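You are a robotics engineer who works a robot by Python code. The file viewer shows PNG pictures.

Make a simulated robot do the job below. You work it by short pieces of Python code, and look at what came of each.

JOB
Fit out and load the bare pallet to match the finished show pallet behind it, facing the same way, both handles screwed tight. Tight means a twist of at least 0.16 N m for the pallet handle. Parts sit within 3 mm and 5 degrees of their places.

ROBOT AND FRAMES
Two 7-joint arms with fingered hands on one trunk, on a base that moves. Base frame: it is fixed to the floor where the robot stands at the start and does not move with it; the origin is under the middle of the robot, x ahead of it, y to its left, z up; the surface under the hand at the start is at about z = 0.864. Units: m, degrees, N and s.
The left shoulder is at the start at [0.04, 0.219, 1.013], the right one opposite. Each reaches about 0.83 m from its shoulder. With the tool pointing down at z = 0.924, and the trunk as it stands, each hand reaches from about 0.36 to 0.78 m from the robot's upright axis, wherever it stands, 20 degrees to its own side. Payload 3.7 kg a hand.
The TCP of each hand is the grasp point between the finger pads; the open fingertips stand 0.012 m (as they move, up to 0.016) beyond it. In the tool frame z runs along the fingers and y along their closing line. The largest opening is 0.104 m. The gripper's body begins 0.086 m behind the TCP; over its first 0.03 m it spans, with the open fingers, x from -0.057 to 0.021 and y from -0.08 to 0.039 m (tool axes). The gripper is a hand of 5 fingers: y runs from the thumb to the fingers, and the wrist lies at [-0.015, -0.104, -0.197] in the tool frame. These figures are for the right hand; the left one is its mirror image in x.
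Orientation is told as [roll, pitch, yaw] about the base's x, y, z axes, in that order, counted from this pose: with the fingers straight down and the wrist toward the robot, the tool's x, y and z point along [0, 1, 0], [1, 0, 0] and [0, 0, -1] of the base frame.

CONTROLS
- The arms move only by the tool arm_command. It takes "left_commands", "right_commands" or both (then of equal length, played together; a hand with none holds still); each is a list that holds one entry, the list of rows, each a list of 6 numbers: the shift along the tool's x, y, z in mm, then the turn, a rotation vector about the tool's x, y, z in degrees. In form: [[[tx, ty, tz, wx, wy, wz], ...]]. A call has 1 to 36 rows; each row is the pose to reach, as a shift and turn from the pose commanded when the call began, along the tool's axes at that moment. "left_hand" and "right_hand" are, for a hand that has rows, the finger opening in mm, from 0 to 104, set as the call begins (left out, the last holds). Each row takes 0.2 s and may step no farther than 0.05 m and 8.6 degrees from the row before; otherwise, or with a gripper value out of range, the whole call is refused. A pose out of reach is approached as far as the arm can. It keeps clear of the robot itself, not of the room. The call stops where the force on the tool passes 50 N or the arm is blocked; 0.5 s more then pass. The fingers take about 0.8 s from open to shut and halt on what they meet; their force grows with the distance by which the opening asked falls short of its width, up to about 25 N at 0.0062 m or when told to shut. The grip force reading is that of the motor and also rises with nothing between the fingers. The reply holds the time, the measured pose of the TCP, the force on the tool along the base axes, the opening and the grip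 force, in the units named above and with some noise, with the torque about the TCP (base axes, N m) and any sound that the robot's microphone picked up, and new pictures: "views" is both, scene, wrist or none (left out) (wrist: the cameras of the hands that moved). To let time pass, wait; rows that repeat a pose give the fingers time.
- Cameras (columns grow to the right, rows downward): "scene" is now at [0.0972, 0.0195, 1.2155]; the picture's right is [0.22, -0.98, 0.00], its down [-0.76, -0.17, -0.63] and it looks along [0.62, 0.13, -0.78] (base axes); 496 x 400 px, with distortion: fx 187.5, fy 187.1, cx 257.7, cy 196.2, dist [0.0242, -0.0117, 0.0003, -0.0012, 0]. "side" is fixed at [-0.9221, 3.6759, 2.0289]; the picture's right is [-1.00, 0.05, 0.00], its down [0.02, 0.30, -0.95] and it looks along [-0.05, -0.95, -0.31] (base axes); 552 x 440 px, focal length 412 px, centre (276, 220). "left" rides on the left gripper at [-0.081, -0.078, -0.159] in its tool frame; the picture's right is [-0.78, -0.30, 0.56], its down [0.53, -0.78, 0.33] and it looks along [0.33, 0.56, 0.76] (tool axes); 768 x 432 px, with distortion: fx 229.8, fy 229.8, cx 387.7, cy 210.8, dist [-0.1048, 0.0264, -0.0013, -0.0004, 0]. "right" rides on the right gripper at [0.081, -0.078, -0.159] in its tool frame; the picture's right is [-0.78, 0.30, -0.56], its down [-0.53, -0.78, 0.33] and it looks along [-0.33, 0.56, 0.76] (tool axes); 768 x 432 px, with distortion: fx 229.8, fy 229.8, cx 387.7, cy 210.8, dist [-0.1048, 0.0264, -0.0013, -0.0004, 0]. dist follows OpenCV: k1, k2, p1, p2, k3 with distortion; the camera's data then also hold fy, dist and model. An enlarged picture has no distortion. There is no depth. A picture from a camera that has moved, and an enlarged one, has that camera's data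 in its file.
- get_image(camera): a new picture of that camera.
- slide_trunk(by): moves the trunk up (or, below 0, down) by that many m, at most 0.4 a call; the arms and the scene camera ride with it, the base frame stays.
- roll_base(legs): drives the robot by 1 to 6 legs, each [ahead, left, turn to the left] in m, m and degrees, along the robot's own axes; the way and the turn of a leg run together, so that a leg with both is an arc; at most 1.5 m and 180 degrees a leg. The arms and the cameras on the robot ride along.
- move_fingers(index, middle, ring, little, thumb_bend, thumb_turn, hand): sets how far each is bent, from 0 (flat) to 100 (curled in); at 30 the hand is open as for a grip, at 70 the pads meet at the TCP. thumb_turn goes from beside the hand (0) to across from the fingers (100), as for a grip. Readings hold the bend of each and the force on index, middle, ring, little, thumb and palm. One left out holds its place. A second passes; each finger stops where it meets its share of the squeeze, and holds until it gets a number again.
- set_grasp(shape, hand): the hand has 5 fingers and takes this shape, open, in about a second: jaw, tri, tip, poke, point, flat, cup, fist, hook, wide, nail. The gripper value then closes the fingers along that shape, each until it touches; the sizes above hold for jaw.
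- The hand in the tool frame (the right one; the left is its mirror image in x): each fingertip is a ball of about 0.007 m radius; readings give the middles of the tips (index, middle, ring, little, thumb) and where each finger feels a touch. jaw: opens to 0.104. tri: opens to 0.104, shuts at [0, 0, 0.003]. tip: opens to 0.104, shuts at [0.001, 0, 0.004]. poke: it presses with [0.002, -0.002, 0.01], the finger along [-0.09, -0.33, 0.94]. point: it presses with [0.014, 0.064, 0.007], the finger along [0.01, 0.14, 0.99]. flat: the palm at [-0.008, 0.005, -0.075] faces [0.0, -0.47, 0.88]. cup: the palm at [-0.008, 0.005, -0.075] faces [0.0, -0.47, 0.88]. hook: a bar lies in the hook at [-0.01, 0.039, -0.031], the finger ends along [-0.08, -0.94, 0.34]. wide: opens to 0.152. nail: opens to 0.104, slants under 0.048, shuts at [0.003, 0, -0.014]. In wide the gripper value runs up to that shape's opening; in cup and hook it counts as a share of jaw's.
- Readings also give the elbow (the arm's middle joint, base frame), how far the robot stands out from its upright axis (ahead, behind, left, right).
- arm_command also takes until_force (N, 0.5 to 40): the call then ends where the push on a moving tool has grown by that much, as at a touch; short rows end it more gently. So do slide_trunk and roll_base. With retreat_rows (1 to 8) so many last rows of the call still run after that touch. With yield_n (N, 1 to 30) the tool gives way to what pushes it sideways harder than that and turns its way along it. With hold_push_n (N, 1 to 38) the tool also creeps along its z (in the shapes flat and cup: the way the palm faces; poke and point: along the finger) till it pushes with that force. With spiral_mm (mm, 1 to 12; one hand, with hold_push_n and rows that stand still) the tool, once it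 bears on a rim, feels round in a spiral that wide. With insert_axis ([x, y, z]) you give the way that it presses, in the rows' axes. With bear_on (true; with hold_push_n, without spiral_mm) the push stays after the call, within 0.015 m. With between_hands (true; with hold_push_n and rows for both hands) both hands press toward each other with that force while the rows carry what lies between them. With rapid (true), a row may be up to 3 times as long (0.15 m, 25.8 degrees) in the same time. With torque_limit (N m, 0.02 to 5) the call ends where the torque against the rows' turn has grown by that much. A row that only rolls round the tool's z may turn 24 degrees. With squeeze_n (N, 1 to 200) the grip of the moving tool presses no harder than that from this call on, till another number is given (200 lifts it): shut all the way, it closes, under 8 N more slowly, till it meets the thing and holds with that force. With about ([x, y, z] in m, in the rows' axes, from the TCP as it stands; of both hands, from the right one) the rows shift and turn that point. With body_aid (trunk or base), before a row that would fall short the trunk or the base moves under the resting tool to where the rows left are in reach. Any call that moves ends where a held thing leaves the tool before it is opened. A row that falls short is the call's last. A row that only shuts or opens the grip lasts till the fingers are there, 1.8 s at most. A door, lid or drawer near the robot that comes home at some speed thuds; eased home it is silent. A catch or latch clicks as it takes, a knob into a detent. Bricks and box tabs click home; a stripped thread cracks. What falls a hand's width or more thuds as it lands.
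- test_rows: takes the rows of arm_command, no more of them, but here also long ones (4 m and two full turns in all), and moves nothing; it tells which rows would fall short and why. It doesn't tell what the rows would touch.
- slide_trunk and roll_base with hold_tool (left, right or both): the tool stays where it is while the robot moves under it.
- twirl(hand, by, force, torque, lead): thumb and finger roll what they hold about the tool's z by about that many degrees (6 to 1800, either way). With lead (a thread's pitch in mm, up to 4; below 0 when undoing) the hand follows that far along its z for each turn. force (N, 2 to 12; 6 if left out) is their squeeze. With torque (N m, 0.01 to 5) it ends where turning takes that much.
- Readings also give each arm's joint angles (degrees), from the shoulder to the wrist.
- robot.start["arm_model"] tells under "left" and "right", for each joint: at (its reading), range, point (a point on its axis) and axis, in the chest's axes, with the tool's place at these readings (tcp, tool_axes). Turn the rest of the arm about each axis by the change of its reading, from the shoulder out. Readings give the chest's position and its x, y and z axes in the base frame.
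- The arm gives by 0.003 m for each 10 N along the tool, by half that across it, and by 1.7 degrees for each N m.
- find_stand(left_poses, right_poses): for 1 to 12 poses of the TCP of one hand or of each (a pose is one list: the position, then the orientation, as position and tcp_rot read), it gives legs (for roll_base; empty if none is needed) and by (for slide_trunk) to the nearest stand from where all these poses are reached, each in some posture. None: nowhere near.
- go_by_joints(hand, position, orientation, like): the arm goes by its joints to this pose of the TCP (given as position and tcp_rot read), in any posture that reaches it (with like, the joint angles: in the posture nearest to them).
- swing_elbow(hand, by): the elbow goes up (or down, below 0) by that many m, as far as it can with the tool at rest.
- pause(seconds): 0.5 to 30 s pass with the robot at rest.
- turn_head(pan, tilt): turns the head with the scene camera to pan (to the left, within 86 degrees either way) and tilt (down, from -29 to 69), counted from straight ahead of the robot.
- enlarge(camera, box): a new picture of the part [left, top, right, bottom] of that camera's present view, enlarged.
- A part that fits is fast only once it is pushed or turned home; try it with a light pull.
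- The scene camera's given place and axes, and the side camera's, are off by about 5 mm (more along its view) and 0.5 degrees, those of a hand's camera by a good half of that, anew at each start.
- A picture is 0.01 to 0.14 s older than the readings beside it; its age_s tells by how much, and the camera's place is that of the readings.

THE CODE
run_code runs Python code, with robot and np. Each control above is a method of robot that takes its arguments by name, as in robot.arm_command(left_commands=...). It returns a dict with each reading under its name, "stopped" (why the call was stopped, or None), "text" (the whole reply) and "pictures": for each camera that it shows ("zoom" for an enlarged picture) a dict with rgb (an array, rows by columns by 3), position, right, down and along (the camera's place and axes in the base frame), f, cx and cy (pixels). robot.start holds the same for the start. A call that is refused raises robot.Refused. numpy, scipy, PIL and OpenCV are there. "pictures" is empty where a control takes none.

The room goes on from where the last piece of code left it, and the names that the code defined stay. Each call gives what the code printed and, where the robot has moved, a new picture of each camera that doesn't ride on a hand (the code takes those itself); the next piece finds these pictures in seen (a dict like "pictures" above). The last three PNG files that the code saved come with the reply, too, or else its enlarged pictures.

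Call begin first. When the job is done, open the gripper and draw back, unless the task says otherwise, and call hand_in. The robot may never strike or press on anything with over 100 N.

Request:
begin()

```text
The code runs in /workdir/runs/start0.
clock: 0.0
left_position: [0.4, 0.4481, 1.141]
left_tcp_rot: [-0.1, -0.1, 0.0]
left_force: [-0.1, -0.4, -0.6]
left_ft_torque: [0.02, 0.03, -0.02]
left_opening: 0.1039
left_gripper_force: 0.0
left_shape: jaw
left_bend: [30.0, 30.0, 30.0, 30.0, 30.0, 97.0]
left_finger forces: [0.0, 0.0, 0.1, 0.1, 0.0, 0.0]
left_fingertips: [[-0.0058, 0.0578, 0.0032], [0.0113, 0.0592, 0.003], [0.0275, 0.0598, -0.001], [0.0431, 0.0568, -0.0194], [0.0013, -0.0592, 0.0019]]
left_joint angles: [3.2, 120.6, 28.3, 84.4, 115.9, -83.8, 9.0]
left_elbow: [0.047, 0.487, 1.184]
right_position: [0.4245, 0.0424, 1.1578]
right_tcp_rot: [-0.1, 0.0, 0.0]
right_force: [-0.2, -0.3, -0.5]
right_ft_torque: [-0.02, -0.01, 0.05]
right_opening: 0.1037
right_gripper_force: 0.0
right_shape: jaw
right_bend: [30.0, 30.0, 30.0, 30.0, 30.0, 97.0]
right_finger forces: [0.1, 0.1, 0.0, 0.0, 0.0, 0.0]
right_fingertips: [[0.0059, 0.0581, 0.0039], [-0.0114, 0.0581, 0.0038], [-0.0287, 0.0589, -0.001], [-0.0433, 0.0578, -0.0195], [0.0001, -0.0594, 0.0017]]
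right_joint angles: [128.6, 5.7, -71.8, 76.4, -92.8, 108.1, -109.4]
right_elbow: [0.284, -0.2314, 1.2157]
trunk travel left (down, up): [-0.25, 0.221]
robot x, y, heading: [0.0019, 0.0026, -0.1]
stands out: [0.5, 0.419, 0.56, 0.3]
chest position: [0.0013, 0.0025, 1.0117]
chest axes: [[1.0, 0.0, -0.0006], [0.0, 1.0, -0.0021], [0.0006, 0.0021, 1.0]]
head pan, tilt: [12.5, 50.9]
at 0 s; pictures: scene, side
```

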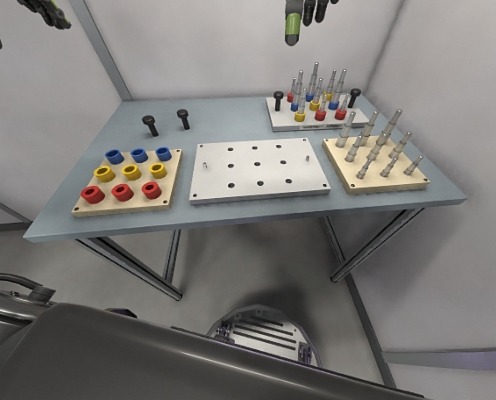

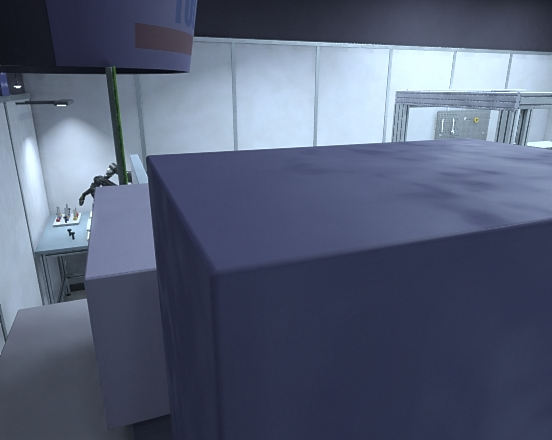

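```python
import numpy as np, cv2
from PIL import Image
print(robot.start.keys())
print(robot.start['arm_model'])
def save(p,name):
    Image.fromarray(p['rgb']).save(name)
def pinfo(p):
    return {k:(np.round(v,4).tolist() if not isinstance(v,str) else v) for k,v in p.items() if k!='rgb'}
for i,b in enumerate([[255,50,375,140],[315,95,445,200],[180,125,340,215]]):
    r=robot.enlarge(camera='scene',box=b)
    print(r['text']); p=r['pictures']['zoom']; print(p['rgb'].shape,pinfo(p))
    save(p,f'z{i}.png')
```

```text
dict_keys(['stopped', 'text', 'clock', 'left_position', 'left_tcp_rot', 'left_force', 'left_ft_torque', 'left_opening', 'left_gripper_force', 'left_shape', 'left_bend', 'left_finger forces', 'left_fingertips', 'left_joint angles', 'left_elbow', 'right_position', 'right_tcp_rot', 'right_force', 'right_ft_torque', 'right_opening', 'right_gripper_force', 'right_shape', 'right_bend', 'right_finger forces', 'right_fingertips', 'right_joint angles', 'right_elbow', 'trunk travel left (down, up)', 'robot x, y, heading', 'stands out', 'chest position', 'chest axes', 'head pan, tilt', 'pictures', 'arm_model'])
{'left': {'at': [3.18, 120.57, 28.33, 84.38, 115.92, -83.78, 8.97], 'range': [[-66.0, 170.0], [-23.0, 147.0], [-147.0, 147.0], [2.0, 144.0], [-164.0, 164.0], [-115.0, 115.0], [-172.0, 172.0]], 'point': [[0.0394, 0.1485, 0.0009], [0.0394, 0.217, 0.0011], [0.0367, 0.2988, 0.0496], [0.0475, 0.4849, 0.1719], [0.1248, 0.4878, 0.2284], [0.2939, 0.4566, 0.3288], [0.327, 0.4567, 0.2849]], 'axis': [[0.0, -1.0, -0.0021], [0.9984, -0.0001, 0.056], [0.0285, -0.8599, -0.5096], [0.5162, 0.4493, -0.7292], [-0.8491, 0.1569, -0.5045], [-0.1247, -0.9874, -0.0973], [-0.6023, -0.0026, 0.7982]], 'slides': [False, False, False, False, False, False, False], 'tcp': [0.3984, 0.4422,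 0.1316], 'tool_axes': [[0.0002, 1.0, 0.0034], [1.0, -0.0002, 0.0007], [0.0007, 0.0034, -1.0]]}, 'right': {'at': [128.61, 5.69, -71.85, 76.43, -92.78, 108.11, -109.38], 'range': [[-66.0, 170.0], [-23.0, 147.0], [-147.0, 147.0], [2.0, 144.0], [-164.0, 164.0], [-115.0, 115.0], [-172.0, 172.0]], 'point': [[0.0394, -0.1528, 0.0003], [0.0394, -0.2213, 0.0001], [0.1134, -0.2308, 0.0593], [0.2835, -0.2342, 0.2033], [0.3053, -0.1568, 0.2553], [0.3182, 0.0214, 0.3432], [0.3513, 0.0216, 0.2993]], 'axis': [[0.0, -1.0, -0.0021], [0.6245, 0.0016, -0.781], [0.7772, -0.1005, 0.6212], [-0.6175, -0.3116, 0.7222], [0.0647, 0.895, 0.4414], [-0.753, 0.3341, -0.567], [0.6023, 0.0028, -0.7983]], 'slides': [False, False, False, False, False, False, False], 'tcp': [0.4227, 0.0371, 0.146], 'tool_axes': [[0.0002, 1.0, 0.0036], [1.0, -0.0002, 0.0006], [0.0006, 0.0036, -1.0]]}}
4.16 times; it has an f, cx and cy of its own
(394, 496, 3) {'position': [0.0972, 0.0195, 1.2155], 'right': [0.2162, -0.9764, 0.0019], 'down': [-0.7581, -0.1691, -0.6299], 'along': [0.6153, 0.1347, -0.7767], 'f': 779.7, 'cx': 11.1, 'cy': 615.2, 'age_s': 0.025}
3.77 times; it has an f, cx and cy of its own
(394, 496, 3) {'position': [0.0972, 0.0195, 1.2155], 'right': [0.2162, -0.9764, 0.0019], 'down': [-0.7581, -0.1691, -0.6299], 'along': [0.6153, 0.1347, -0.7767], 'f': 706.3, 'cx': -209.6, 'cy': 379.7, 'age_s': 0.025}
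3.11 times; it has an f, cx and cy of its own
(394, 496, 3) {'position': [0.0972, 0.0195, 1.2155], 'right': [0.2162, -0.9764, 0.0019], 'down': [-0.7581, -0.1691, -0.6299], 'along': [0.6153, 0.1347, -0.7767], 'f': 583.4, 'cx': 240.4, 'cy': 278.4, 'age_s': 0.025}
at 0 s; pictures: z0.png, z1.png, z2.png
```

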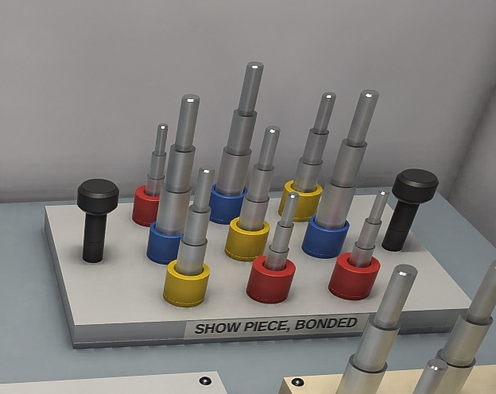

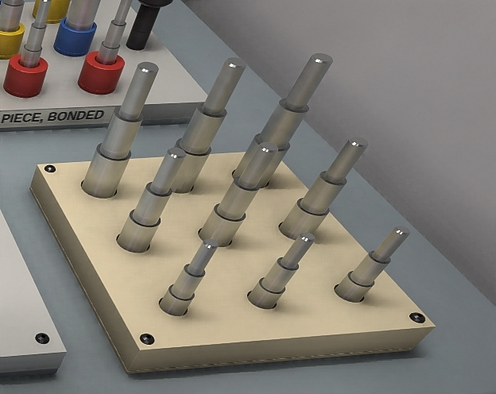

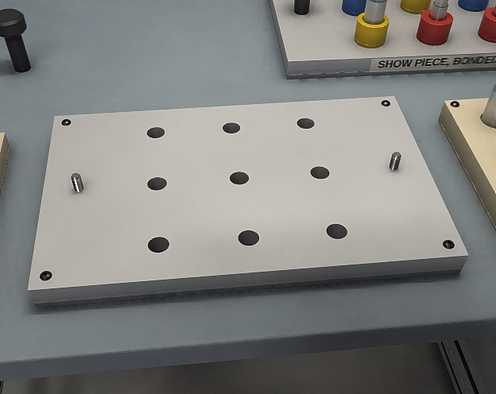

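```python
for i,b in enumerate([[65,135,190,225],[130,100,200,145]]):
    r=robot.enlarge(camera='scene',box=b)
    p=r['pictures']['zoom']; print(p['rgb'].shape,pinfo(p))
    save(p,f'z{i}.png')
a=robot.get_image(camera='left')['pictures']['left']; b=robot.get_image(camera='right')['pictures']['right']
print(pinfo(a),pinfo(b))
Image.fromarray(np.vstack([a['rgb'],b['rgb']])).save('hands.png')
```

```text
(394, 496, 3) {'position': [0.0972, 0.0195, 1.2155], 'right': [0.2162, -0.9764, 0.0019], 'down': [-0.7581, -0.1691, -0.6299], 'along': [0.6153, 0.1347, -0.7767], 'f': 759.7, 'cx': 768.6, 'cy': 262.4, 'age_s': 0.025}
(394, 496, 3) {'position': [0.0972, 0.0195, 1.2155], 'right': [0.2162, -0.9764, 0.0019], 'down': [-0.7581, -0.1691, -0.6299], 'along': [0.6153, 0.1347, -0.7767], 'f': 1347.0, 'cx': 906.8, 'cy': 723.1, 'age_s': 0.025}
{'position': [0.3214, 0.3649, 1.3005], 'right': [-0.298, -0.7757, -0.5562], 'down': [-0.776, 0.5363, -0.332], 'along': [0.5558, 0.3327, -0.7618], 'f': 229.8, 'cx': 387.7, 'cy': 210.8, 'fy': 229.8, 'dist': [-0.1048, 0.0264, -0.0013, -0.0004, 0.0], 'model': 'radial', 'age_s': 0.043} {'position': [0.3456, 0.1228, 1.3161], 'right': [0.2942, -0.7755, 0.5586], 'down': [-0.7768, -0.5345, -0.333], 'along': [0.5568, -0.336, -0.7597], 'f': 229.8, 'cx': 387.7, 'cy': 210.8, 'fy': 229.8, 'dist': [-0.1048, 0.0264, -0.0013, -0.0004, 0.0], 'model': 'radial', 'age_s': 0.027}
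at 0 s; pictures: z0.png, z1.png, hands.png
```

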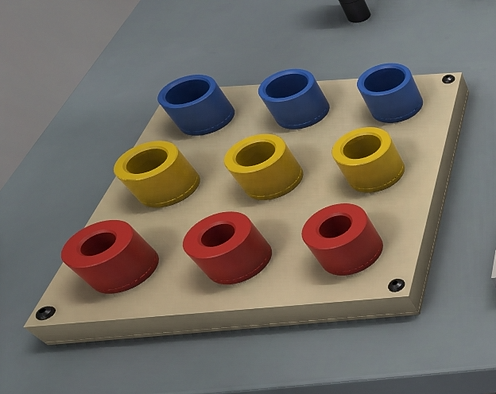

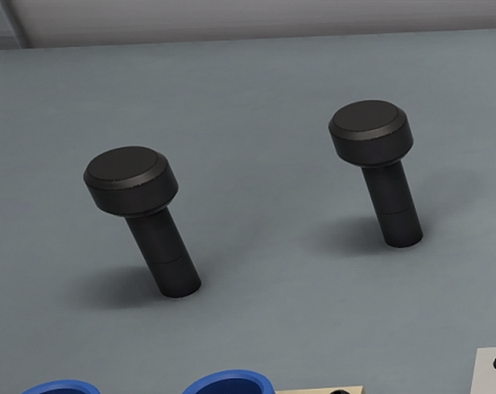

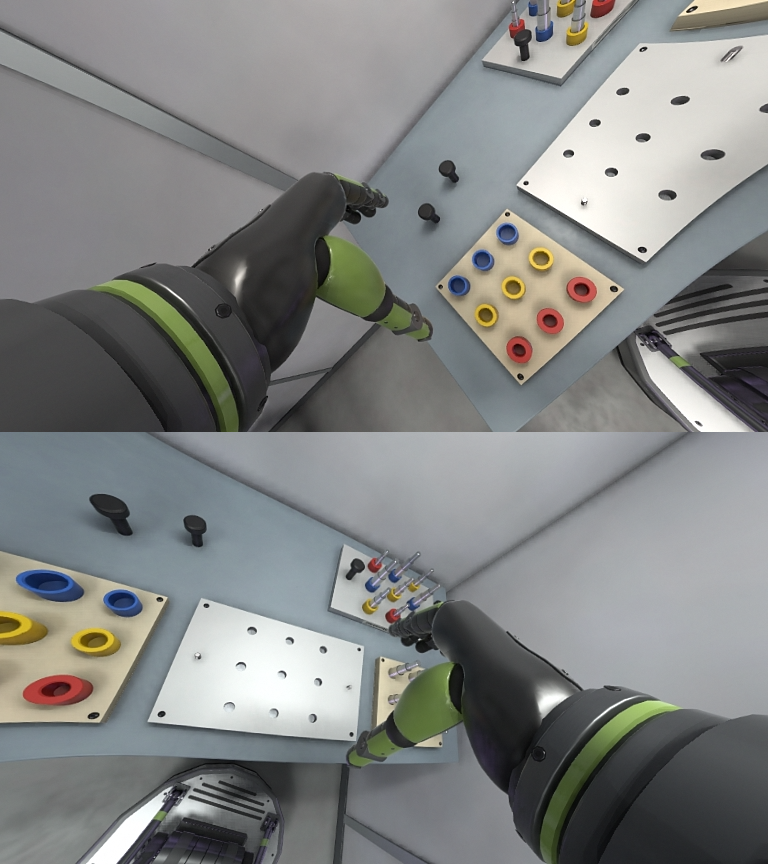

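```python
from scipy.spatial.transform import Rotation as Rot
from scipy.optimize import least_squares
np.set_printoptions(precision=4,suppress=True,linewidth=160)
def Rcam(p): return np.array([p['right'],p['down'],p['along']],float).T
def Kof(p): return np.array([[p['f'],0,p['cx']],[0,p.get('fy',p['f']),p['cy']],[0,0,1.]])
def ray(p,u,v):
    d=np.array(p.get('dist',[0,0,0,0,0]),float)
    xy=cv2.undistortPointsIter(np.array([[[u,v]]],float),Kof(p),d,None,None,(3,100,1e-9))[0,0]
    r=Rcam(p)@np.array([xy[0],xy[1],1.]); return np.array(p['position'],float), r/np.linalg.norm(r)
def proj(p,X):
    X=np.atleast_2d(np.array(X,float)); Xc=(X-np.array(p['position']))@Rcam(p)
    d=np.array(p.get('dist',[0,0,0,0,0]),float)
    return cv2.projectPoints(Xc,np.zeros(3),np.zeros(3),Kof(p),d)[0][:,0]
def onz(p,u,v,z):
    o,r=ray(p,u,v); return o+r*(z-o[2])/r[2]
def tri(obs):
    A=np.zeros((3,3));b=np.zeros(3);L=[]
    for p,u,v in obs:
        o,r=ray(p,u,v); M=np.eye(3)-np.outer(r,r); A+=M;b+=M@o;L.append((M,o))
    X=np.linalg.solve(A,b); return X,[round(1000*np.linalg.norm(M@(X-o)),1) for M,o in L]
S=robot.get_image(camera='scene')['pictures']['scene']; print(pinfo(S))
L0,R0=a,b
zp={'position': [0.0972, 0.0195, 1.2155], 'right': [0.2162, -0.9764, 0.0019], 'down': [-0.7581, -0.1691, -0.6299], 'along': [0.6153, 0.1347, -0.7767], 'f': 583.4, 'cx': 240.4, 'cy': 278.4}
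# holes: front-left, center, back-left
for n,s,l,r in [('FL',(158,244.5),(667,195),(229,707-432)),('C',(239,178),(643,137.5),(281,674-432)),('BL',(156,132.5),(568.5,153.5),(252,631-432)),('FM',(248,237.5),(712,154.5),(274,713-432)),('BR',(306,123),(623,91.5),(322,649-432)),('screwFL',(45.5,276),(642,250),(161,714-432)),('screwBL',(66,122.5),(526,183),(206,605-432))]:
    print(n,*tri([(zp,*s),(L0,*l),(R0,*r)]))
```

```text
{'position': [0.0972, 0.0195, 1.2155], 'right': [0.2162, -0.9764, 0.0019], 'down': [-0.7581, -0.1691, -0.6299], 'along': [0.6153, 0.1347, -0.7767], 'f': 187.5, 'cx': 257.7, 'cy': 196.2, 'fy': 187.1, 'dist': [0.0242, -0.0117, 0.0003, -0.0012, 0.0], 'model': 'radial', 'age_s': 0.025}
FL [0.3828 0.1483 0.8777] [np.float64(1.0), np.float64(2.4), np.float64(1.5)]
C [0.4704 0.1048 0.8785] [np.float64(2.6), np.float64(3.0), np.float64(1.5)]
BL [0.5129 0.1915 0.8796] [np.float64(2.4), np.float64(3.6), np.float64(1.8)]
FM [0.4055 0.0819 0.8769] [np.float64(1.7), np.float64(2.7), np.float64(1.1)]
BR [0.5571 0.0612 0.8789] [np.float64(4.6), np.float64(3.8), np.float64(1.9)]
screwFL [0.3348 0.2194 0.8782] [np.float64(1.0), np.float64(2.2), np.float64(2.6)]
screwBL [0.5081 0.2769 0.8813] [np.float64(1.7), np.float64(3.7), np.float64(2.9)]
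at 0 s; pictures: none, as the robot has not moved
```

```python
Z={}
def zoom(cam,box,name=None):
    p=robot.enlarge(camera=cam,box=[float(x) for x in box])['pictures']['zoom']
    if name: save(p,name+'.png'); Z[name]=p
    return p
p=zoom('scene',[262,58,345,128],'s1')
p=zoom('scene',[295,58,378,128],'s2')
p=zoom('right',[325,95,453,205],'s3'); print(p['rgb'].shape,pinfo(p))
```

```text
(435, 768, 3) {'position': [0.3456, 0.1228, 1.3161], 'right': [0.2942, -0.7755, 0.5586], 'down': [-0.7768, -0.5345, -0.333], 'along': [0.5568, -0.336, -0.7597], 'f': 878.4, 'cx': 378.5, 'cy': 457.3, 'age_s': 0.027}
at 0 s; pictures: s1.png, s2.png, s3.png
```

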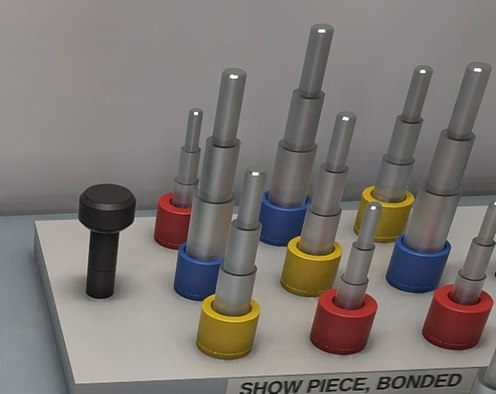

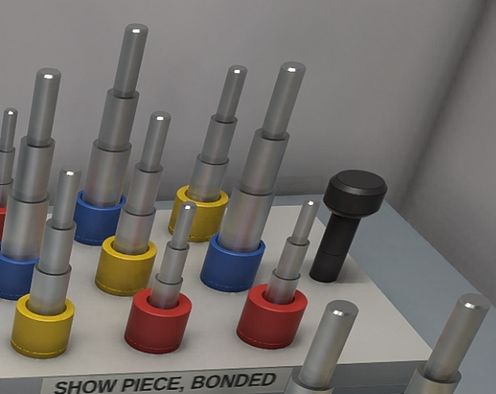

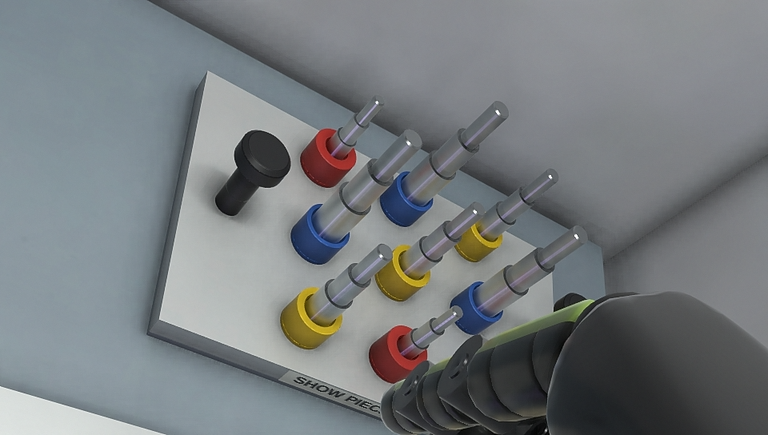

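```python
for sh in ['tri','nail','tip']:
    r=robot.set_grasp(shape=sh,hand='left')
    print(sh,r['left_fingertips'],r['left_bend'],r['left_opening'])
print(r['text'])
zoom('left',[430,195,630,390],'l1')
zoom('left',[400,145,480,235],'l2')
zoom('left',[505,30,768,270],'l3')
for k in ['l1','l2','l3']: print(pinfo(Z[k]),Z[k]['rgb'].shape)
```

```text
tri [[-0.0089, 0.0577, 0.0036], [0.0093, 0.059, 0.0034], [0.0253, -0.0077, -0.05], [0.0372, -0.009, -0.0552], [0.0013, -0.0592, 0.0019]] [31.0, 30.0, 92.0, 92.0, 30.0, 97.0] 0.102
nail [[0.0003, 0.0567, 0.0031], [0.0092, -0.0034, -0.0419], [0.025, -0.0068, -0.055], [0.0364, -0.0079, -0.0613], [0.0013, -0.0592, 0.0019]] [31.0, 90.0, 95.0, 96.0, 30.0, 97.0] 0.102
tip [[0.0003, 0.0567, 0.0031], [0.0095, -0.0039, -0.0468], [0.025, -0.0068, -0.055], [0.0364, -0.0079, -0.0613], [0.0007, -0.0602, 0.0027]] [31.0, 93.0, 95.0, 96.0, 30.0, 97.0] 0.102
clock: 2.7
left_position: [0.3999, 0.4481, 1.1408]
left_tcp_rot: [-0.2, 0.0, 0.0]
left_force: [-0.8, -0.2, -0.2]
left_ft_torque: [0.0, 0.04, 0.0]
left_opening: 0.102
left_gripper_force: 0.0
left_shape: tip
left_bend: [31.0, 93.0, 95.0, 96.0, 30.0, 97.0]
left_finger forces: [0.0, 0.0, 0.0, 0.0, 0.0, 0.0]
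left_fingertips: [[0.0003, 0.0567, 0.0031], [0.0095, -0.0039, -0.0468], [0.025, -0.0068, -0.055], [0.0364, -0.0079, -0.0613], [0.0007, -0.0602, 0.0027]]
left_joint angles: [3.2, 120.5, 28.3, 84.4, 115.9, -83.8, 9.0]
left_elbow: [0.0472, 0.4877, 1.1826]
right_position: [0.4244, 0.0424, 1.1579]
right_tcp_rot: [-0.2, 0.1, 0.0]
right_force: [-0.2, 0.2, 0.1]
right_ft_torque: [0.01, 0.0, 0.02]
right_opening: 0.1037
right_gripper_force: 0.0
right_shape: jaw
right_bend: [30.0, 30.0, 30.0, 30.0, 30.0, 97.0]
right_finger forces: [0.0, 0.0, 0.0, 0.0, 0.1, 0.0]
right_fingertips: [[0.0059, 0.0581, 0.0039], [-0.0114, 0.0581, 0.0038], [-0.0287, 0.0589, -0.001], [-0.0433, 0.0578, -0.0195], [0.0001, -0.0594, 0.0017]]
right_joint angles: [128.6, 5.6, -71.9, 76.3, -92.8, 108.2, -109.4]
right_elbow: [0.2849, -0.2309, 1.2178]
trunk travel left (down, up): [-0.25, 0.221]
robot x, y, heading: [0.0019, 0.0026, -0.1]
stands out: [0.5, 0.419, 0.56, 0.299]
chest position: [0.0012, 0.0025, 1.0117]
chest axes: [[1.0, 0.0, -0.0005], [0.0, 1.0, -0.0021], [0.0005, 0.0021, 1.0]]
head pan, tilt: [12.5, 50.9]
{'position': [0.3214, 0.3651, 1.3004], 'right': [-0.2983, -0.7763, -0.5553], 'down': [-0.7763, 0.5359, -0.3321], 'along': [0.5554, 0.3319, -0.7624], 'f': 458.1, 'cx': 71.1, 'cy': 33.9, 'age_s': 0.034} (435, 768, 3)
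{'position': [0.3214, 0.3651, 1.3004], 'right': [-0.2983, -0.7763, -0.5553], 'down': [-0.7763, 0.5359, -0.3321], 'along': [0.5554, 0.3319, -0.7624], 'f': 1085.7, 'cx': 131.0, 'cy': 318.5, 'age_s': 0.034} (435, 768, 3)
{'position': [0.3214, 0.3651, 1.3004], 'right': [-0.2983, -0.7763, -0.5553], 'down': [-0.7763, 0.5359, -0.3321], 'along': [0.5554, 0.3319, -0.7624], 'f': 374.9, 'cx': 46.5, 'cy': 326.9, 'age_s': 0.034} (435, 768, 3)
at 3 s; pictures: scene, side, l1.png, l2.png, l3.png
```

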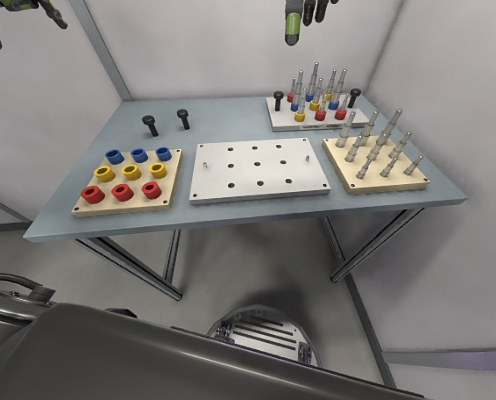

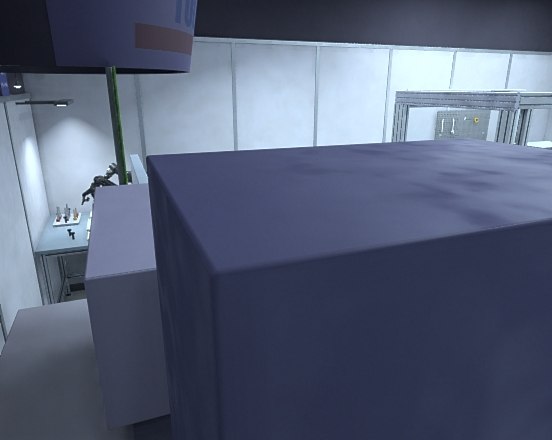

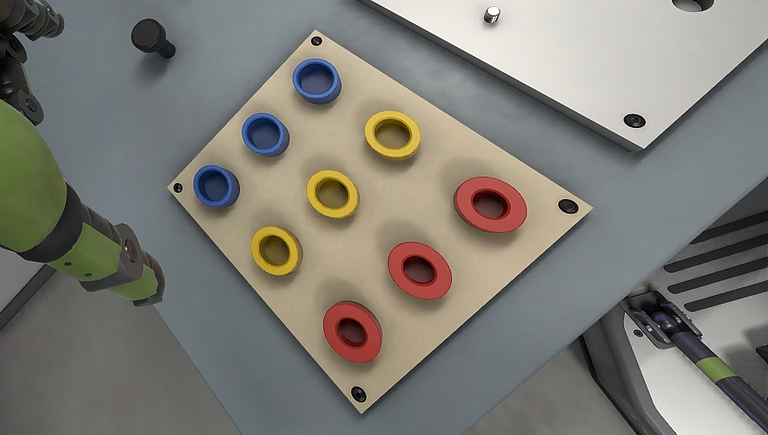

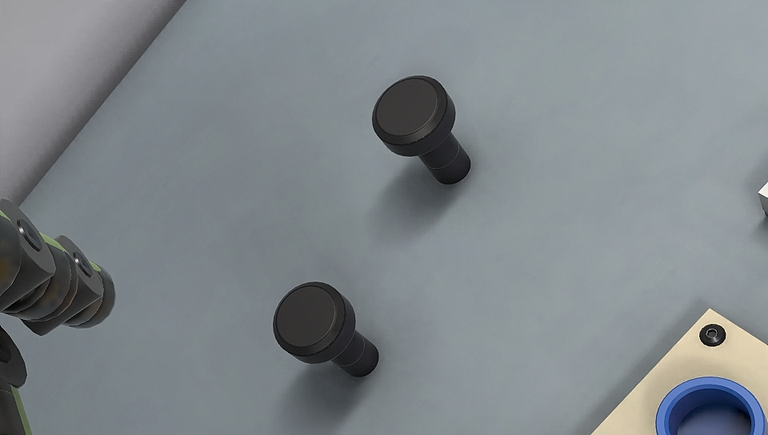

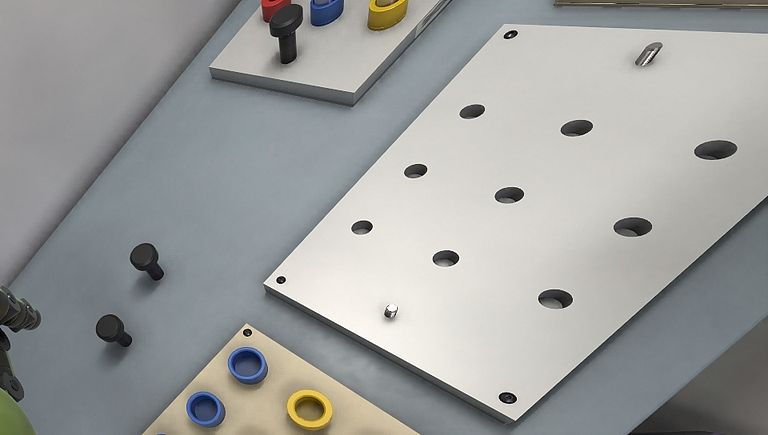

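```python
zt={'position': [0.0972, 0.0195, 1.2155], 'right': [0.2162, -0.9764, 0.0019], 'down': [-0.7581, -0.1691, -0.6299], 'along': [0.6153, 0.1347, -0.7767], 'f': 759.7, 'cx': 768.6, 'cy': 262.4}
zh=dict(zt,f=1347.0,cx=906.8,cy=723.1); zs=dict(zt,f=706.3,cx=-209.6,cy=379.7)
l1,l2,l3=Z['l1'],Z['l2'],Z['l3']
for n,s,l in [('R_L',(97,242),(352,331)),('R_M',(217,233),(419,270)),('R_R',(335,225),(490,204)),('Y_L',(146,160),(275,251)),('Y_M',(256,153),(332,193)),('Y_R',(361,146),(392,133)),('B_L',(186,90),(214,185)),('B_M',(287,84),(263,133)),('B_R',(385,78),(315,79)),('scrFL',(45,313),(359,394)),('scrFR',(396,286),(568,206)),('scrBR',(448,79),(316,41))]:
    print(n,*tri([(zt,*s),(l1,*l)]))
for n,s,l in [('H1top',(126,164),(307,316)),('H2top',(368,114),(409,108)),('H1bot',(181,286),(360,357)),('H2bot',(404,237),(452,165))]:
    print(n,*tri([(zh,*s),(l2,*l)]))
print('studs',tri([(zp,78,190),(l3,390,313)]),tri([(zp,394,168),(l3,642,62)]))
for n,s in [('S_L',(174,305)),('S_M',(263,298)),('S_R',(349,291)),('M_L',(133,241)),('M_M',(215,236)),('M_R',(296,230)),('L_L',(99,187))]:
    print(n,onz(zs,*s,0.882))
R00=np.array([[0,1,0],[1,0,0],[0,0,-1.]]).T
def Rof(rpy): return Rot.from_euler('xyz',rpy,degrees=True).as_matrix()@R00
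def rpyof(R): return Rot.from_matrix(R@R00.T).as_euler('xyz',degrees=True)
for yaw in [18,0,-20,-45]:
    print('L',yaw,robot.find_stand(left_poses=[[0.29,0.44,0.895,0,0,yaw],[0.43,0.015,0.895,0,0,yaw],[0.557,0.06,0.895,0,0,yaw],[0.383,0.148,0.895,0,0,yaw],[0.51,-0.02,0.93,0,0,yaw],[0.56,0.44,0.91,0,0,yaw],[0.43,0.015,1.0,0,0,yaw]])['text'])
for yaw in [0,18,45,60]:
    print('R',yaw,robot.find_stand(right_poses=[[0.48,-0.22,0.95,0,0,yaw],[0.43,0.015,0.95,0,0,yaw],[0.513,0.19,0.95,0,0,yaw],[0.383,0.148,0.95,0,0,yaw],[0.383,0.148,1.12,0,0,yaw],[0.6,-0.18,1.1,0,0,yaw]])['text'])
```

```text
R_L [0.2803 0.4273 0.9046] [np.float64(2.1), np.float64(2.1)]
R_M [0.2998 0.371  0.9034] [np.float64(0.9), np.float64(0.9)]
R_R [0.3197 0.3139 0.9015] [np.float64(0.1), np.float64(0.1)]
Y_L [0.3392 0.4468 0.9058] [np.float64(0.8), np.float64(0.8)]
Y_M [0.3598 0.3904 0.9038] [np.float64(0.2), np.float64(0.2)]
Y_R [0.3796 0.3338 0.9028] [np.float64(0.2), np.float64(0.2)]
B_L [0.3984 0.4654 0.9081] [np.float64(0.5), np.float64(0.5)]
B_M [0.4192 0.41   0.9056] [np.float64(0.8), np.float64(0.8)]
B_R [0.4394 0.3536 0.904 ] [np.float64(1.9), np.float64(1.9)]
scrFL [0.2453 0.4474 0.8808] [np.float64(2.3), np.float64(2.3)]
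scrFR [0.304  0.2776 0.8769] [np.float64(0.5), np.float64(0.5)]
scrBR [0.4742 0.3347 0.8805] [np.float64(1.6), np.float64(1.6)]
H1top [0.5482 0.4544 0.9243] [np.float64(2.2), np.float64(2.2)]
H2top [0.6078 0.376  0.9236] [np.float64(3.9), np.float64(3.9)]
H1bot [0.549  0.4555 0.8665] [np.float64(1.4), np.float64(1.4)]
H2bot [0.6094 0.377  0.8647] [np.float64(2.3), np.float64(2.3)]
studs (array([0.4254, 0.2317, 0.8809]), [np.float64(0.5), np.float64(0.5)]) (array([ 0.5144, -0.025 ,  0.8754]), [np.float64(3.7), np.float64(3.7)])
S_L [ 0.4795 -0.1582  0.882 ]
S_M [ 0.4996 -0.2174  0.882 ]
S_R [ 0.5195 -0.2758  0.882 ]
M_L [ 0.5417 -0.1369  0.882 ]
M_M [ 0.5606 -0.1958  0.882 ]
M_R [ 0.5808 -0.2551  0.882 ]
L_L [ 0.6033 -0.1162  0.882 ]
L 18 legs: []
by: 0.1
L 0 legs: []
by: 0.1
L -20 legs: []
by: 0.1
L -45 legs: [[0.075, 0.075, 0.0]]
by: 0.0
R 0 legs: [[0.075, 0.075, 0.0]]
by: 0.0
R 18 legs: [[0.075, 0.0, 0.0]]
by: 0.0
R 45 legs: [[0.075, 0.0, 0.0]]
by: 0.1
R 60 legs: [[0.075, 0.0, 0.0]]
by: 0.1
at 3 s; pictures: scene, side
```

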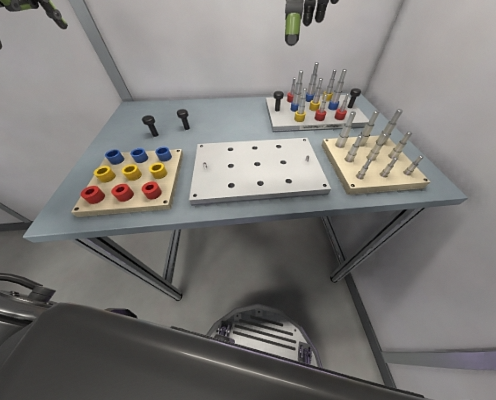

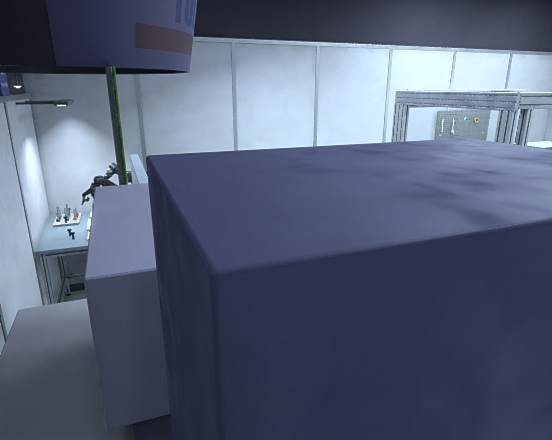

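```python
for n,uv,z in [('tabFR',(467,197),0.864),('tabFL',(23,236),0.864),('tabBL',(121,101),0.864),('tabBR',(364,96),0.864),('wallfloor1',(350,283),0),('wallfloor2',(392,385),0)]:
    print(n,onz(S,*uv,z))
last=r
def upd(r):
    global last
    if 'left_position' in r: last=r
    return r
def pose(h,r=None):
    r=r or last
    return np.array(r[h+'_position'],float),Rof(r[h+'_tcp_rot'])
def mkrows(p0,R0_,way,step=0.03,astep=6.):
    rows=[];pp,Rp=p0,R0_
    for p1,R1 in way:
        p1=np.array(p1,float); rv=Rot.from_matrix(Rp.T@R1).as_rotvec()
        n=max(1,int(np.ceil(np.linalg.norm(p1-pp)/step-1e-6)),int(np.ceil(np.degrees(np.linalg.norm(rv))/astep-1e-6)))
        for i in range(1,n+1):
            p=pp+(p1-pp)*i/n; R=Rp@Rot.from_rotvec(rv*i/n).as_matrix()
            rows.append([float(x) for x in list(1000*R0_.T@(p-p0))+list(np.degrees(Rot.from_matrix(R0_.T@R).as_rotvec()))])
        pp,Rp=p1,R1
    return rows
def asR(o): 
    if np.isscalar(o): return Rof([0,0,o])
    o=np.array(o,float); return Rof(o) if o.shape==(3,) else o
def brief(h,r=None):
    r=r or last
    print(h,'t',r['clock'],'p',r[h+'_position'],r[h+'_tcp_rot'],'F',r[h+'_force'],'T',r[h+'_ft_torque'],'op',r[h+'_opening'],'g',r[h+'_gripper_force'],'stop:',r['stopped'])
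def path(h,way,step=0.03,astep=6.,op=None,hold=0,quiet=False,**kw):
    p0,R0_=pose(h)
    way=[(p,R0_ if o is None else asR(o)) for p,o in way]
    rows=mkrows(p0,R0_,way,step,astep); rows+= [rows[-1]]*hold
    a={h+'_commands':[rows]}
    if op is not None: a[h+'_hand']=float(op)
    r=upd(robot.arm_command(**a,**kw))
    if not quiet or r['stopped']: brief(h)
    return r
def move(h,p,o=None,**kw): return path(h,[(p,o)],**kw)
def test(h,way,step=0.05,astep=8.):
    p0,R0_=pose(h)
    way=[(p,R0_ if o is None else asR(o)) for p,o in way]
    rows=mkrows(p0,R0_,way,1,400)
    return robot.test_rows(**{h+'_commands':[rows]})['text']
r=upd(robot.slide_trunk(by=0.12)); print(r['text'])
print(test('right',[([0.42,-0.2,1.25],0)]))
print(test('left',[([0.40,0.35,1.05],18),([0.28,0.427,0.895],18),([0.43,0.015,0.95],18),([0.43,0.015,0.895],18),([0.557,0.06,0.895],18),([0.514,-0.025,0.93],18)]))
```

```text
tabFR [ 0.4825 -0.4089  0.864 ]
tabFL [0.1703 0.5229 0.864 ]
tabBL [0.7375 0.7212 0.864 ]
tabBR [ 1.0054 -0.2395  0.864 ]
wallfloor1 [ 0.5216 -0.4603  0.    ]
wallfloor2 [ 0.1069 -0.6114  0.    ]
clock: 4.7
left_position: [0.3997, 0.4485, 1.2603]
left_tcp_rot: [-0.2, 0.0, 0.0]
left_force: [-1.1, -0.4, 0.7]
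left_ft_torque: [-0.02, 0.01, 0.01]
left_opening: 0.102
left_gripper_force: 0.1
left_shape: tip
left_bend: [31.0, 93.0, 95.0, 96.0, 30.0, 97.0]
left_finger forces: [0.0, 0.0, 0.0, 0.0, 0.0, 0.0]
left_fingertips: [[0.0003, 0.0567, 0.0031], [0.0095, -0.0039, -0.0468], [0.025, -0.0068, -0.055], [0.0364, -0.0079, -0.0613], [0.0007, -0.0602, 0.0027]]
left_joint angles: [3.4, 120.3, 28.2, 84.6, 115.8, -83.8, 9.1]
left_elbow: [0.0483, 0.4901, 1.3024]
right_position: [0.4242, 0.0425, 1.2761]
right_tcp_rot: [-0.2, 0.1, 0.0]
right_force: [0.3, 0.3, 0.4]
right_ft_torque: [-0.02, -0.01, 0.01]
right_opening: 0.1037
right_gripper_force: 0.1
right_shape: jaw
right_bend: [30.0, 30.0, 30.0, 30.0, 30.0, 97.0]
right_finger forces: [0.1, 0.0, 0.0, 0.0, 0.1, 0.0]
right_fingertips: [[0.0059, 0.0581, 0.0039], [-0.0114, 0.0581, 0.0038], [-0.0287, 0.0589, -0.001], [-0.0433, 0.0578, -0.0195], [0.0001, -0.0594, 0.0017]]
right_joint angles: [128.6, 5.7, -71.9, 76.5, -92.8, 108.1, -109.3]
right_elbow: [0.2813, -0.229, 1.3365]
trunk travel left (down, up): [-0.37, 0.101]
robot x, y, heading: [0.0019, 0.0026, -0.1]
stands out: [0.501, 0.363, 0.562, 0.299]
chest position: [0.0003, 0.0028, 1.1331]
chest axes: [[1.0, 0.0, -0.0011], [0.0, 1.0, -0.0023], [0.0011, 0.0023, 1.0]]
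head pan, tilt: [12.5, 50.9]
every row is in reach
right fingertips at the last pose, as now bent (base frame): [[0.477, -0.196, 1.248], [0.478, -0.213, 1.247], [0.478, -0.23, 1.251], [0.476, -0.245, 1.27], [0.36, -0.202, 1.249]]
left hand would fall short: row 3, 4, 5 (row 3: joint 4 at its end (1 is at the shoulder); short by 0.428 m and 0.0 degrees; another posture of the arm reaches the last pose; with body_aid the robot looks for a place from which the rows are in reach)
left fingertips at the last pose, as now bent (base frame): [[0.568, -0.009, 0.927], [0.507, -0.019, 0.977], [0.499, -0.005, 0.985], [0.495, 0.005, 0.992], [0.456, -0.045, 0.928]]
at 5 s; pictures: scene, side
```

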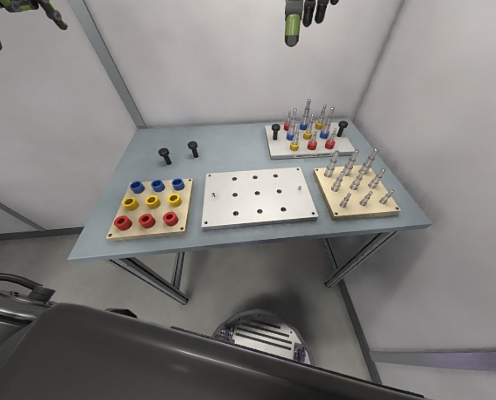

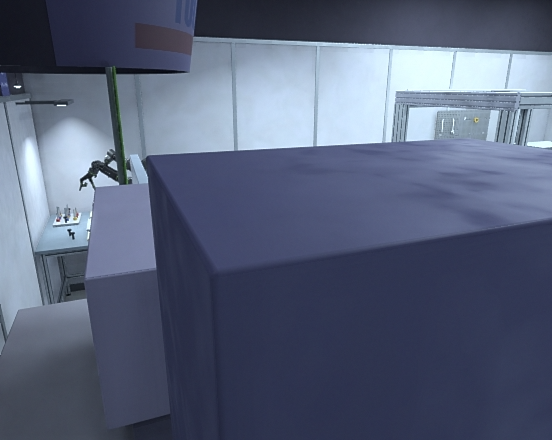

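```python
AM=robot.start['arm_model']
def fk(h,q,pts=False):
    m=AM[h]; R=np.eye(3); t=np.zeros(3); P=[]
    for i in range(7):
        ax=np.array(m['axis'][i]); ax/=np.linalg.norm(ax); pt=np.array(m['point'][i])
        P.append(R@pt+t)
        Ri=Rot.from_rotvec(ax*np.radians(q[i]-m['at'][i])).as_matrix()
        t=t+R@(pt-Ri@pt); R=R@Ri
    p=R@np.array(m['tcp'])+t; Rt=R@np.array(m['tool_axes']).T
    return (p,Rt,np.array(P)) if pts else (p,Rt)
print(fk('left',last['left_joint angles']),last['left_position'],last['chest position'])
def ik(h,p,R,q0,wc=0.002):
    rg=np.array(AM[h]['range']); mid=rg.mean(1); half=(rg[:,1]-rg[:,0])/2
    def f(q):
        pp,RR=fk(h,q)
        return np.r_[(pp-p)*10,Rot.from_matrix(RR@R.T).as_rotvec()*2,wc*10*((q-mid)/half)**3]
    s=least_squares(f,np.clip(q0,rg[:,0]+1,rg[:,1]-1),bounds=(rg[:,0],rg[:,1]),x_scale=50)
    q=s.x; pp,RR=fk(h,q)
    return q,np.linalg.norm(pp-p),np.min(np.minimum(q-rg[:,0],rg[:,1]-q))
def tochest(p,yaw,stand):
    x,y,hd,z=stand; Rz=Rot.from_euler('z',hd,degrees=True).as_matrix()
    return Rz.T@(np.array(p)-[x,y,z]),Rz.T@asR(yaw)
Lp=[[0.28,0.427,0.895],[0.32,0.314,0.895],[0.32,0.314,0.96],[0.383,0.148,0.895],[0.428,0.015,0.895],[0.557,0.06,0.895],[0.514,-0.025,0.93],[0.548,0.455,0.915],[0.608,0.376,0.915]]
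for stand in [(0,0,0,1.133),(0,0,18,1.2),(-0.06,-0.02,18,1.133),(-0.06,-0.02,18,1.2),(-0.04,0,5,1.2)]:
  for yaw in [18,-10]:
    print(stand,yaw); q=np.array(last['left_joint angles'])
    for p in Lp:
        pc,Rc=tochest(p,yaw,stand); q,e,mg=ik('left',pc,Rc,q); P=fk('left',q,True)[2]
        print('  ',p,np.round(q),round(e,4),round(mg),'elbow',np.round(P[3]+[0,0,stand[3]],2))
a=robot.turn_head(pan=85,tilt=35)['pictures']['scene']; b=robot.turn_head(pan=-85,tilt=35)['pictures']['scene']
Image.fromarray(np.hstack([a['rgb'],b['rgb']])).save('around.png')
r=upd(robot.turn_head(pan=12.5,tilt=51))
```

```text
4 0.31 1.13]
   [0.514, -0.025, 0.93] [ 100.    7. -103.   92.   63.  -87.  105.] 0.0 28 elbow [0.35 0.24 1.18]
   [0.548, 0.455, 0.915] [ 68.  70. -65.  90.  60. -64.  41.] 0.0 51 elbow [0.16 0.51 1.09]
   [0.608, 0.376, 0.915] [ 76.  55. -73.  82.  55. -68.  48.] 0.0 47 elbow [0.23 0.47 1.09]
(0, 0, 0, 1.133) -10
   [0.28, 0.427, 0.895] [-34.  43.  56. 132.  72. -85.  -8.] 0.0 12 elbow [-0.07  0.45  0.94]
   [0.32, 0.314, 0.895] [-26.  60.  29. 144.  58. -78.  25.] 0.0008 0 elbow [-0.01  0.5   0.99]
   [0.32, 0.314, 0.96] [-22.  69.  39. 144.  72. -83.  30.] 0.0019 0 elbow [0.02 0.52 1.04]
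   [0.383, 0.148, 0.895] [-57. 137.  41. 140.  43. -56. 103.] 0.0 4 elbow [0.25 0.42 1.26]
   [0.428, 0.015, 0.895] [-66. 147.  57. 127.  52. -52. 100.] 0.0387 0 elbow [0.3  0.38 1.24]
   [0.557, 0.06, 0.895] [-66. 147.  52. 106.  59. -38.  82.] 0.042 0 elbow [0.3  0.38 1.23]
   [0.514, -0.025, 0.93] [-66. 147.  61. 114.  59. -44.  88.] 0.0666 0 elbow [0.3  0.37 1.24]
   [0.548, 0.455, 0.915] [-51. 119.  27.  81. 120. -30. -10.] 0.0 15 elbow [0.18 0.49 1.22]
   [0.608, 0.376, 0.915] [-61. 132.  35.  76. 117. -28.   3.] 0.0 5 elbow [0.24 0.45 1.23]
(0, 0, 18, 1.2) 18
   [0.28, 0.427, 0.895] [ 29.  81. -49. 129.  40. -56.  58.] 0.0 15 elbow [0.08 0.53 1.15]
   [0.32, 0.314, 0.895] [ 55.  61. -76. 133.  31. -77.  75.] 0.0 11 elbow [0.18 0.48 1.11]
   [0.32, 0.314, 0.96] [ 75.  63. -84. 137.  44. -80.  77.] 0.0 7 elbow [0.2  0.49 1.16]
   [0.383, 0.148, 0.895] [  78.   24. -101.  120.   36.  -89.  102.] 0.0 24 elbow [0.33 0.33 1.14]
   [0.428, 0.015, 0.895] [  80.   -3. -101.   98.   42.  -90.  105.] 0.0 20 elbow [0.35 0.18 1.14]
   [0.557, 0.06, 0.895] [ 74.  -4. -88.  69.  38. -77.  79.] 0.0 19 elbow [0.34 0.17 1.11]
   [0.514, -0.025, 0.93] [ 81. -14. -93.  72.  45. -85.  89.] 0.0 9 elbow [0.34 0.12 1.15]
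   [0.548, 0.455, 0.915] [ 67.  37. -65.  68.  51. -60.  31.] 0.0 55 elbow [0.29 0.39 1.11]
   [0.608, 0.376, 0.915] [ 71.  22. -68.  55.  47. -60.  36.] 0.0 45 elbow [0.33 0.32 1.11]
(0, 0, 18, 1.2) -10
   [0.28, 0.427, 0.895] [ 23.  84. -42. 121.  68. -40.  11.] 0.0 23 elbow [0.07 0.53 1.16]
   [0.32, 0.314, 0.895] [ 44.  66. -61. 129.  47. -58.  36.] 0.0 15 elbow [0.15 0.5  1.1 ]
   [0.32, 0.314, 0.96] [ 60.  69. -66. 132.  58. -63.  37.] 0.0 12 elbow [0.16 0.51 1.14]
   [0.383, 0.148, 0.895] [ 64.  34. -85. 122.  35. -74.  62.] 0.0 22 elbow [0.29 0.38 1.08]
   [0.428, 0.015, 0.895] [ 71.   7. -92. 103.  36. -77.  72.] 0.0 30 elbow [0.34 0.24 1.1 ]
   [0.557, 0.06, 0.895] [ 71.   3. -82.  73.  43. -63.  47.] 0.0 26 elbow [0.34 0.21 1.1 ]
   [0.514, -0.025, 0.93] [ 77.  -5. -88.  79.  45. -70.  61.] 0.0 18 elbow [0.35 0.17 1.13]
   [0.548, 0.455, 0.915] [ 66.  35. -57.  57.  72. -58. -15.] 0.0 55 elbow [0.29 0.39 1.1 ]
   [0.608, 0.376, 0.915] [ 70.  21. -61.  46.  68. -56. -10.] 0.0 44 elbow [0.33 0.31 1.11]
(-0.06, -0.02, 18, 1.133) 18
   [0.28, 0.427, 0.895] [-41. 120.  19. 120.  56. -37.  73.] 0.0 24 elbow [0.16 0.49 1.25]
   [0.32, 0.314, 0.895] [-56. 136.  38. 124.  51. -49.  95.] 0.0 10 elbow [0.24 0.43 1.25]
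   [0.32, 0.314, 0.96] [-47. 133.  42. 124.  66. -53.  84.] 0.0 14 elbow [0.21 0.44 1.28]
   [0.383, 0.148, 0.895] [-66. 147.  57. 121.  55. -52. 102.] 0.0472 0 elbow [0.3  0.38 1.24]
   [0.428, 0.015, 0.895] [-66. 147.  60. 122.  53. -42. 106.] 0.1361 0 elbow [0.3  0.37 1.24]
   [0.557, 0.06, 0.895] [-66. 147.  57. 108.  53. -32.  99.] 0.1759 0 elbow [0.3  0.38 1.24]
   [0.514, -0.025, 0.93] [-66. 147.  64. 115.  55. -36. 102.] 0.1879 0 elbow [0.29 0.37 1.24]
   [0.548, 0.455, 0.915] [-66. 147.  38.  71.  95. -24.  43.] 0.0486 0 elbow [0.3  0.38 1.23]
   [0.608, 0.376, 0.915] [-66. 147.  45.  78.  77. -24.  63.] 0.0971 0 elbow [0.3  0.38 1.23]
(-0.06, -0.02, 18, 1.133) -10
   [0.28, 0.427, 0.895] [-40. 116.  17. 111.  97. -23.   7.] 0.0 26 elbow [0.15 0.5  1.24]
   [0.32, 0.314, 0.895] [-52. 131.  32. 119.  64. -26.  56.] 0.0 14 elbow [0.22 0.45 1.26]
   [0.32, 0.314, 0.96] [-44. 128.  36. 119.  83. -33.  39.] 0.0 19 elbow [0.19 0.46 1.27]
   [0.383, 0.148, 0.895] [-66. 147.  54. 117.  55. -37.  77.] 0.0299 0 elbow [0.3  0.38 1.24]
   [0.428, 0.015, 0.895] [-66. 147.  58. 120.  50. -30.  85.] 0.1251 0 elbow [0.3  0.38 1.24]
   [0.557, 0.06, 0.895] [-66. 147.  55. 106.  53. -21.  76.] 0.1692 0 elbow [0.3  0.38 1.24]
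   [0.514, -0.025, 0.93] [-66. 147.  62. 113.  53. -25.  81.] 0.1799 0 elbow [0.3  0.37 1.24]
   [0.548, 0.455, 0.915] [-66. 147.  35.  66. 146. -21. -26.] 0.0519 0 elbow [0.29 0.38 1.23]
   [0.608, 0.376, 0.915] [-66. 147.  42.  74. 115. -15.   4.] 0.0963 0 elbow [0.3  0.38 1.23]
(-0.06, -0.02, 18, 1.2) 18
   [0.28, 0.427, 0.895] [-54. 124.  18. 116.  36. -32.  93.] 0.0 12 elbow [0.2  0.48 1.29]
   [0.32, 0.314, 0.895] [-66. 139.  35. 120.  37. -48. 107.] 0.0 0 elbow [0.27 0.42 1.29]
   [0.32, 0.314, 0.96] [-56. 136.  38. 124.  51. -49.  95.] 0.0 10 elbow [0.24 0.43 1.32]
   [0.383, 0.148, 0.895] [-66. 147.  46. 121.  44. -43. 110.] 0.0748 0 elbow [0.3  0.38 1.3 ]
   [0.428, 0.015, 0.895] [-66. 147.  52. 122.  45. -36. 112.] 0.1657 0 elbow [0.3  0.38 1.3 ]
   [0.557, 0.06, 0.895] [-66. 147.  51. 109.  46. -29. 105.] 0.2064 0 elbow [0.3  0.38 1.3 ]
   [0.514, -0.025, 0.93] [-66. 147.  57. 116.  48. -33. 107.] 0.2142 0 elbow [0.3  0.38 1.3 ]
   [0.548, 0.455, 0.915] [-66. 147.  30.  76.  79. -15.  62.] 0.0788 0 elbow [0.29 0.38 1.3 ]
   [0.608, 0.376, 0.915] [-66. 147.  38.  82.  64. -18.  78.] 0.1276 0 elbow [0.29 0.38 1.3 ]
(-0.06, -0.02, 18, 1.2) -10
   [0.28, 0.427, 0.895] [-52. 123.  14. 108.  80.  -9.  24.] 0.0 14 elbow [0.19 0.48 1.3 ]
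   [0.32, 0.314, 0.895] [-62. 135.  30. 116.  38. -22.  78.] 0.0 4 elbow [0.25 0.43 1.29]
   [0.32, 0.314, 0.96] [-52. 131.  32. 119.  63. -26.  56.] 0.0 14 elbow [0.22 0.45 1.32]
   [0.383, 0.148, 0.895] [-66. 147.  43. 118.  39. -28.  91.] 0.0616 0 elbow [0.3  0.38 1.3 ]
   [0.428, 0.015, 0.895] [-66. 147.  50. 120.  38. -25.  95.] 0.1573 0 elbow [0.3  0.38 1.3 ]
   [0.557, 0.06, 0.895] [-66. 147.  49. 108.  42. -18.  87.] 0.2011 0 elbow [0.3  0.38 1.3 ]
   [0.514, -0.025, 0.93] [-66. 147.  55. 115.  44. -22.  89.] 0.2077 0 elbow [0.3  0.38 1.3 ]
   [0.548, 0.455, 0.915] [-66. 147.  28.  73. 154. -10. -33.] 0.0812 0 elbow [0.29 0.38 1.3 ]
   [0.608, 0.376, 0.915] [-66. 147.  36.  79. 105.  -8.  17.] 0.127 0 elbow [0.29 0.38 1.3 ]
(-0.04, 0, 5, 1.2) 18
   [0.28, 0.427, 0.895] [ 23.  98. -54. 130.  34. -45.  77.] 0.0 14 elbow [0.04 0.53 1.23]
   [0.32, 0.314, 0.895] [ 44.  73. -66. 135.  30. -75.  80.] 0.0 9 elbow [0.12 0.52 1.13]
   [0.32, 0.314, 0.96] [ 64.  77. -74. 139.  44. -80.  78.] 0.0 5 elbow [0.13 0.52 1.17]
   [0.383, 0.148, 0.895] [ 77.  37. -98. 122.  36. -90. 103.] 0.0 22 elbow [0.3  0.39 1.14]
   [0.428, 0.015, 0.895] [  82.   10. -102.  100.   45.  -89.  109.] 0.0 26 elbow [0.35 0.25 1.15]
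   [0.557, 0.06, 0.895] [ 75.   9. -87.  72.  39. -78.  81.] 0.0 32 elbow [0.34 0.25 1.12]
   [0.514, -0.025, 0.93] [ 83.  -0. -95.  75.  47. -84.  93.] 0.0 23 elbow [0.35 0.19 1.16]
   [0.548, 0.455, 0.915] [ 63.  51. -62.  71.  53. -59.  34.] 0.0 56 elbow [0.23 0.45 1.11]
   [0.608, 0.376, 0.915] [ 69.  36. -65.  60.  47. -61.  38.] 0.0 54 elbow [0.29 0.39 1.11]
(-0.04, 0, 5, 1.2) -10
   [0.28, 0.427, 0.895] [-24.  50.  28. 122.  62. -70.  -6.] 0.0 22 elbow [-0.02  0.47  1.02]
   [0.32, 0.314, 0.895] [ 28.  80. -49. 131.  45. -52.  44.] 0.0 13 elbow [0.08 0.53 1.15]
   [0.32, 0.314, 0.96] [ 42.  84. -51. 134.  58. -58.  41.] 0.0 10 elbow [0.08 0.53 1.17]
   [0.383, 0.148, 0.895] [ 62.  46. -80. 124.  35. -74.  65.] 0.0 20 elbow [0.25 0.43 1.09]
   [0.428, 0.015, 0.895] [ 71.  20. -90. 105.  36. -77.  75.] 0.0 38 elbow [0.33 0.31 1.1 ]
   [0.557, 0.06, 0.895] [ 69.  16. -77.  76.  42. -65.  49.] 0.0 39 elbow [0.33 0.29 1.09]
   [0.514, -0.025, 0.93] [ 77.   8. -86.  82.  45. -71.  63.] 0.0 31 elbow [0.35 0.24 1.13]
   [0.548, 0.455, 0.915] [ 60.  49. -51.  61.  74. -57. -13.] 0.0 58 elbow [0.24 0.45 1.1 ]
   [0.608, 0.376, 0.915] [ 66.  35. -55.  51.  67. -56.  -7.] 0.0 49 elbow [0.29 0.39 1.1 ]
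at 12 s; pictures: scene, side, around.png
```

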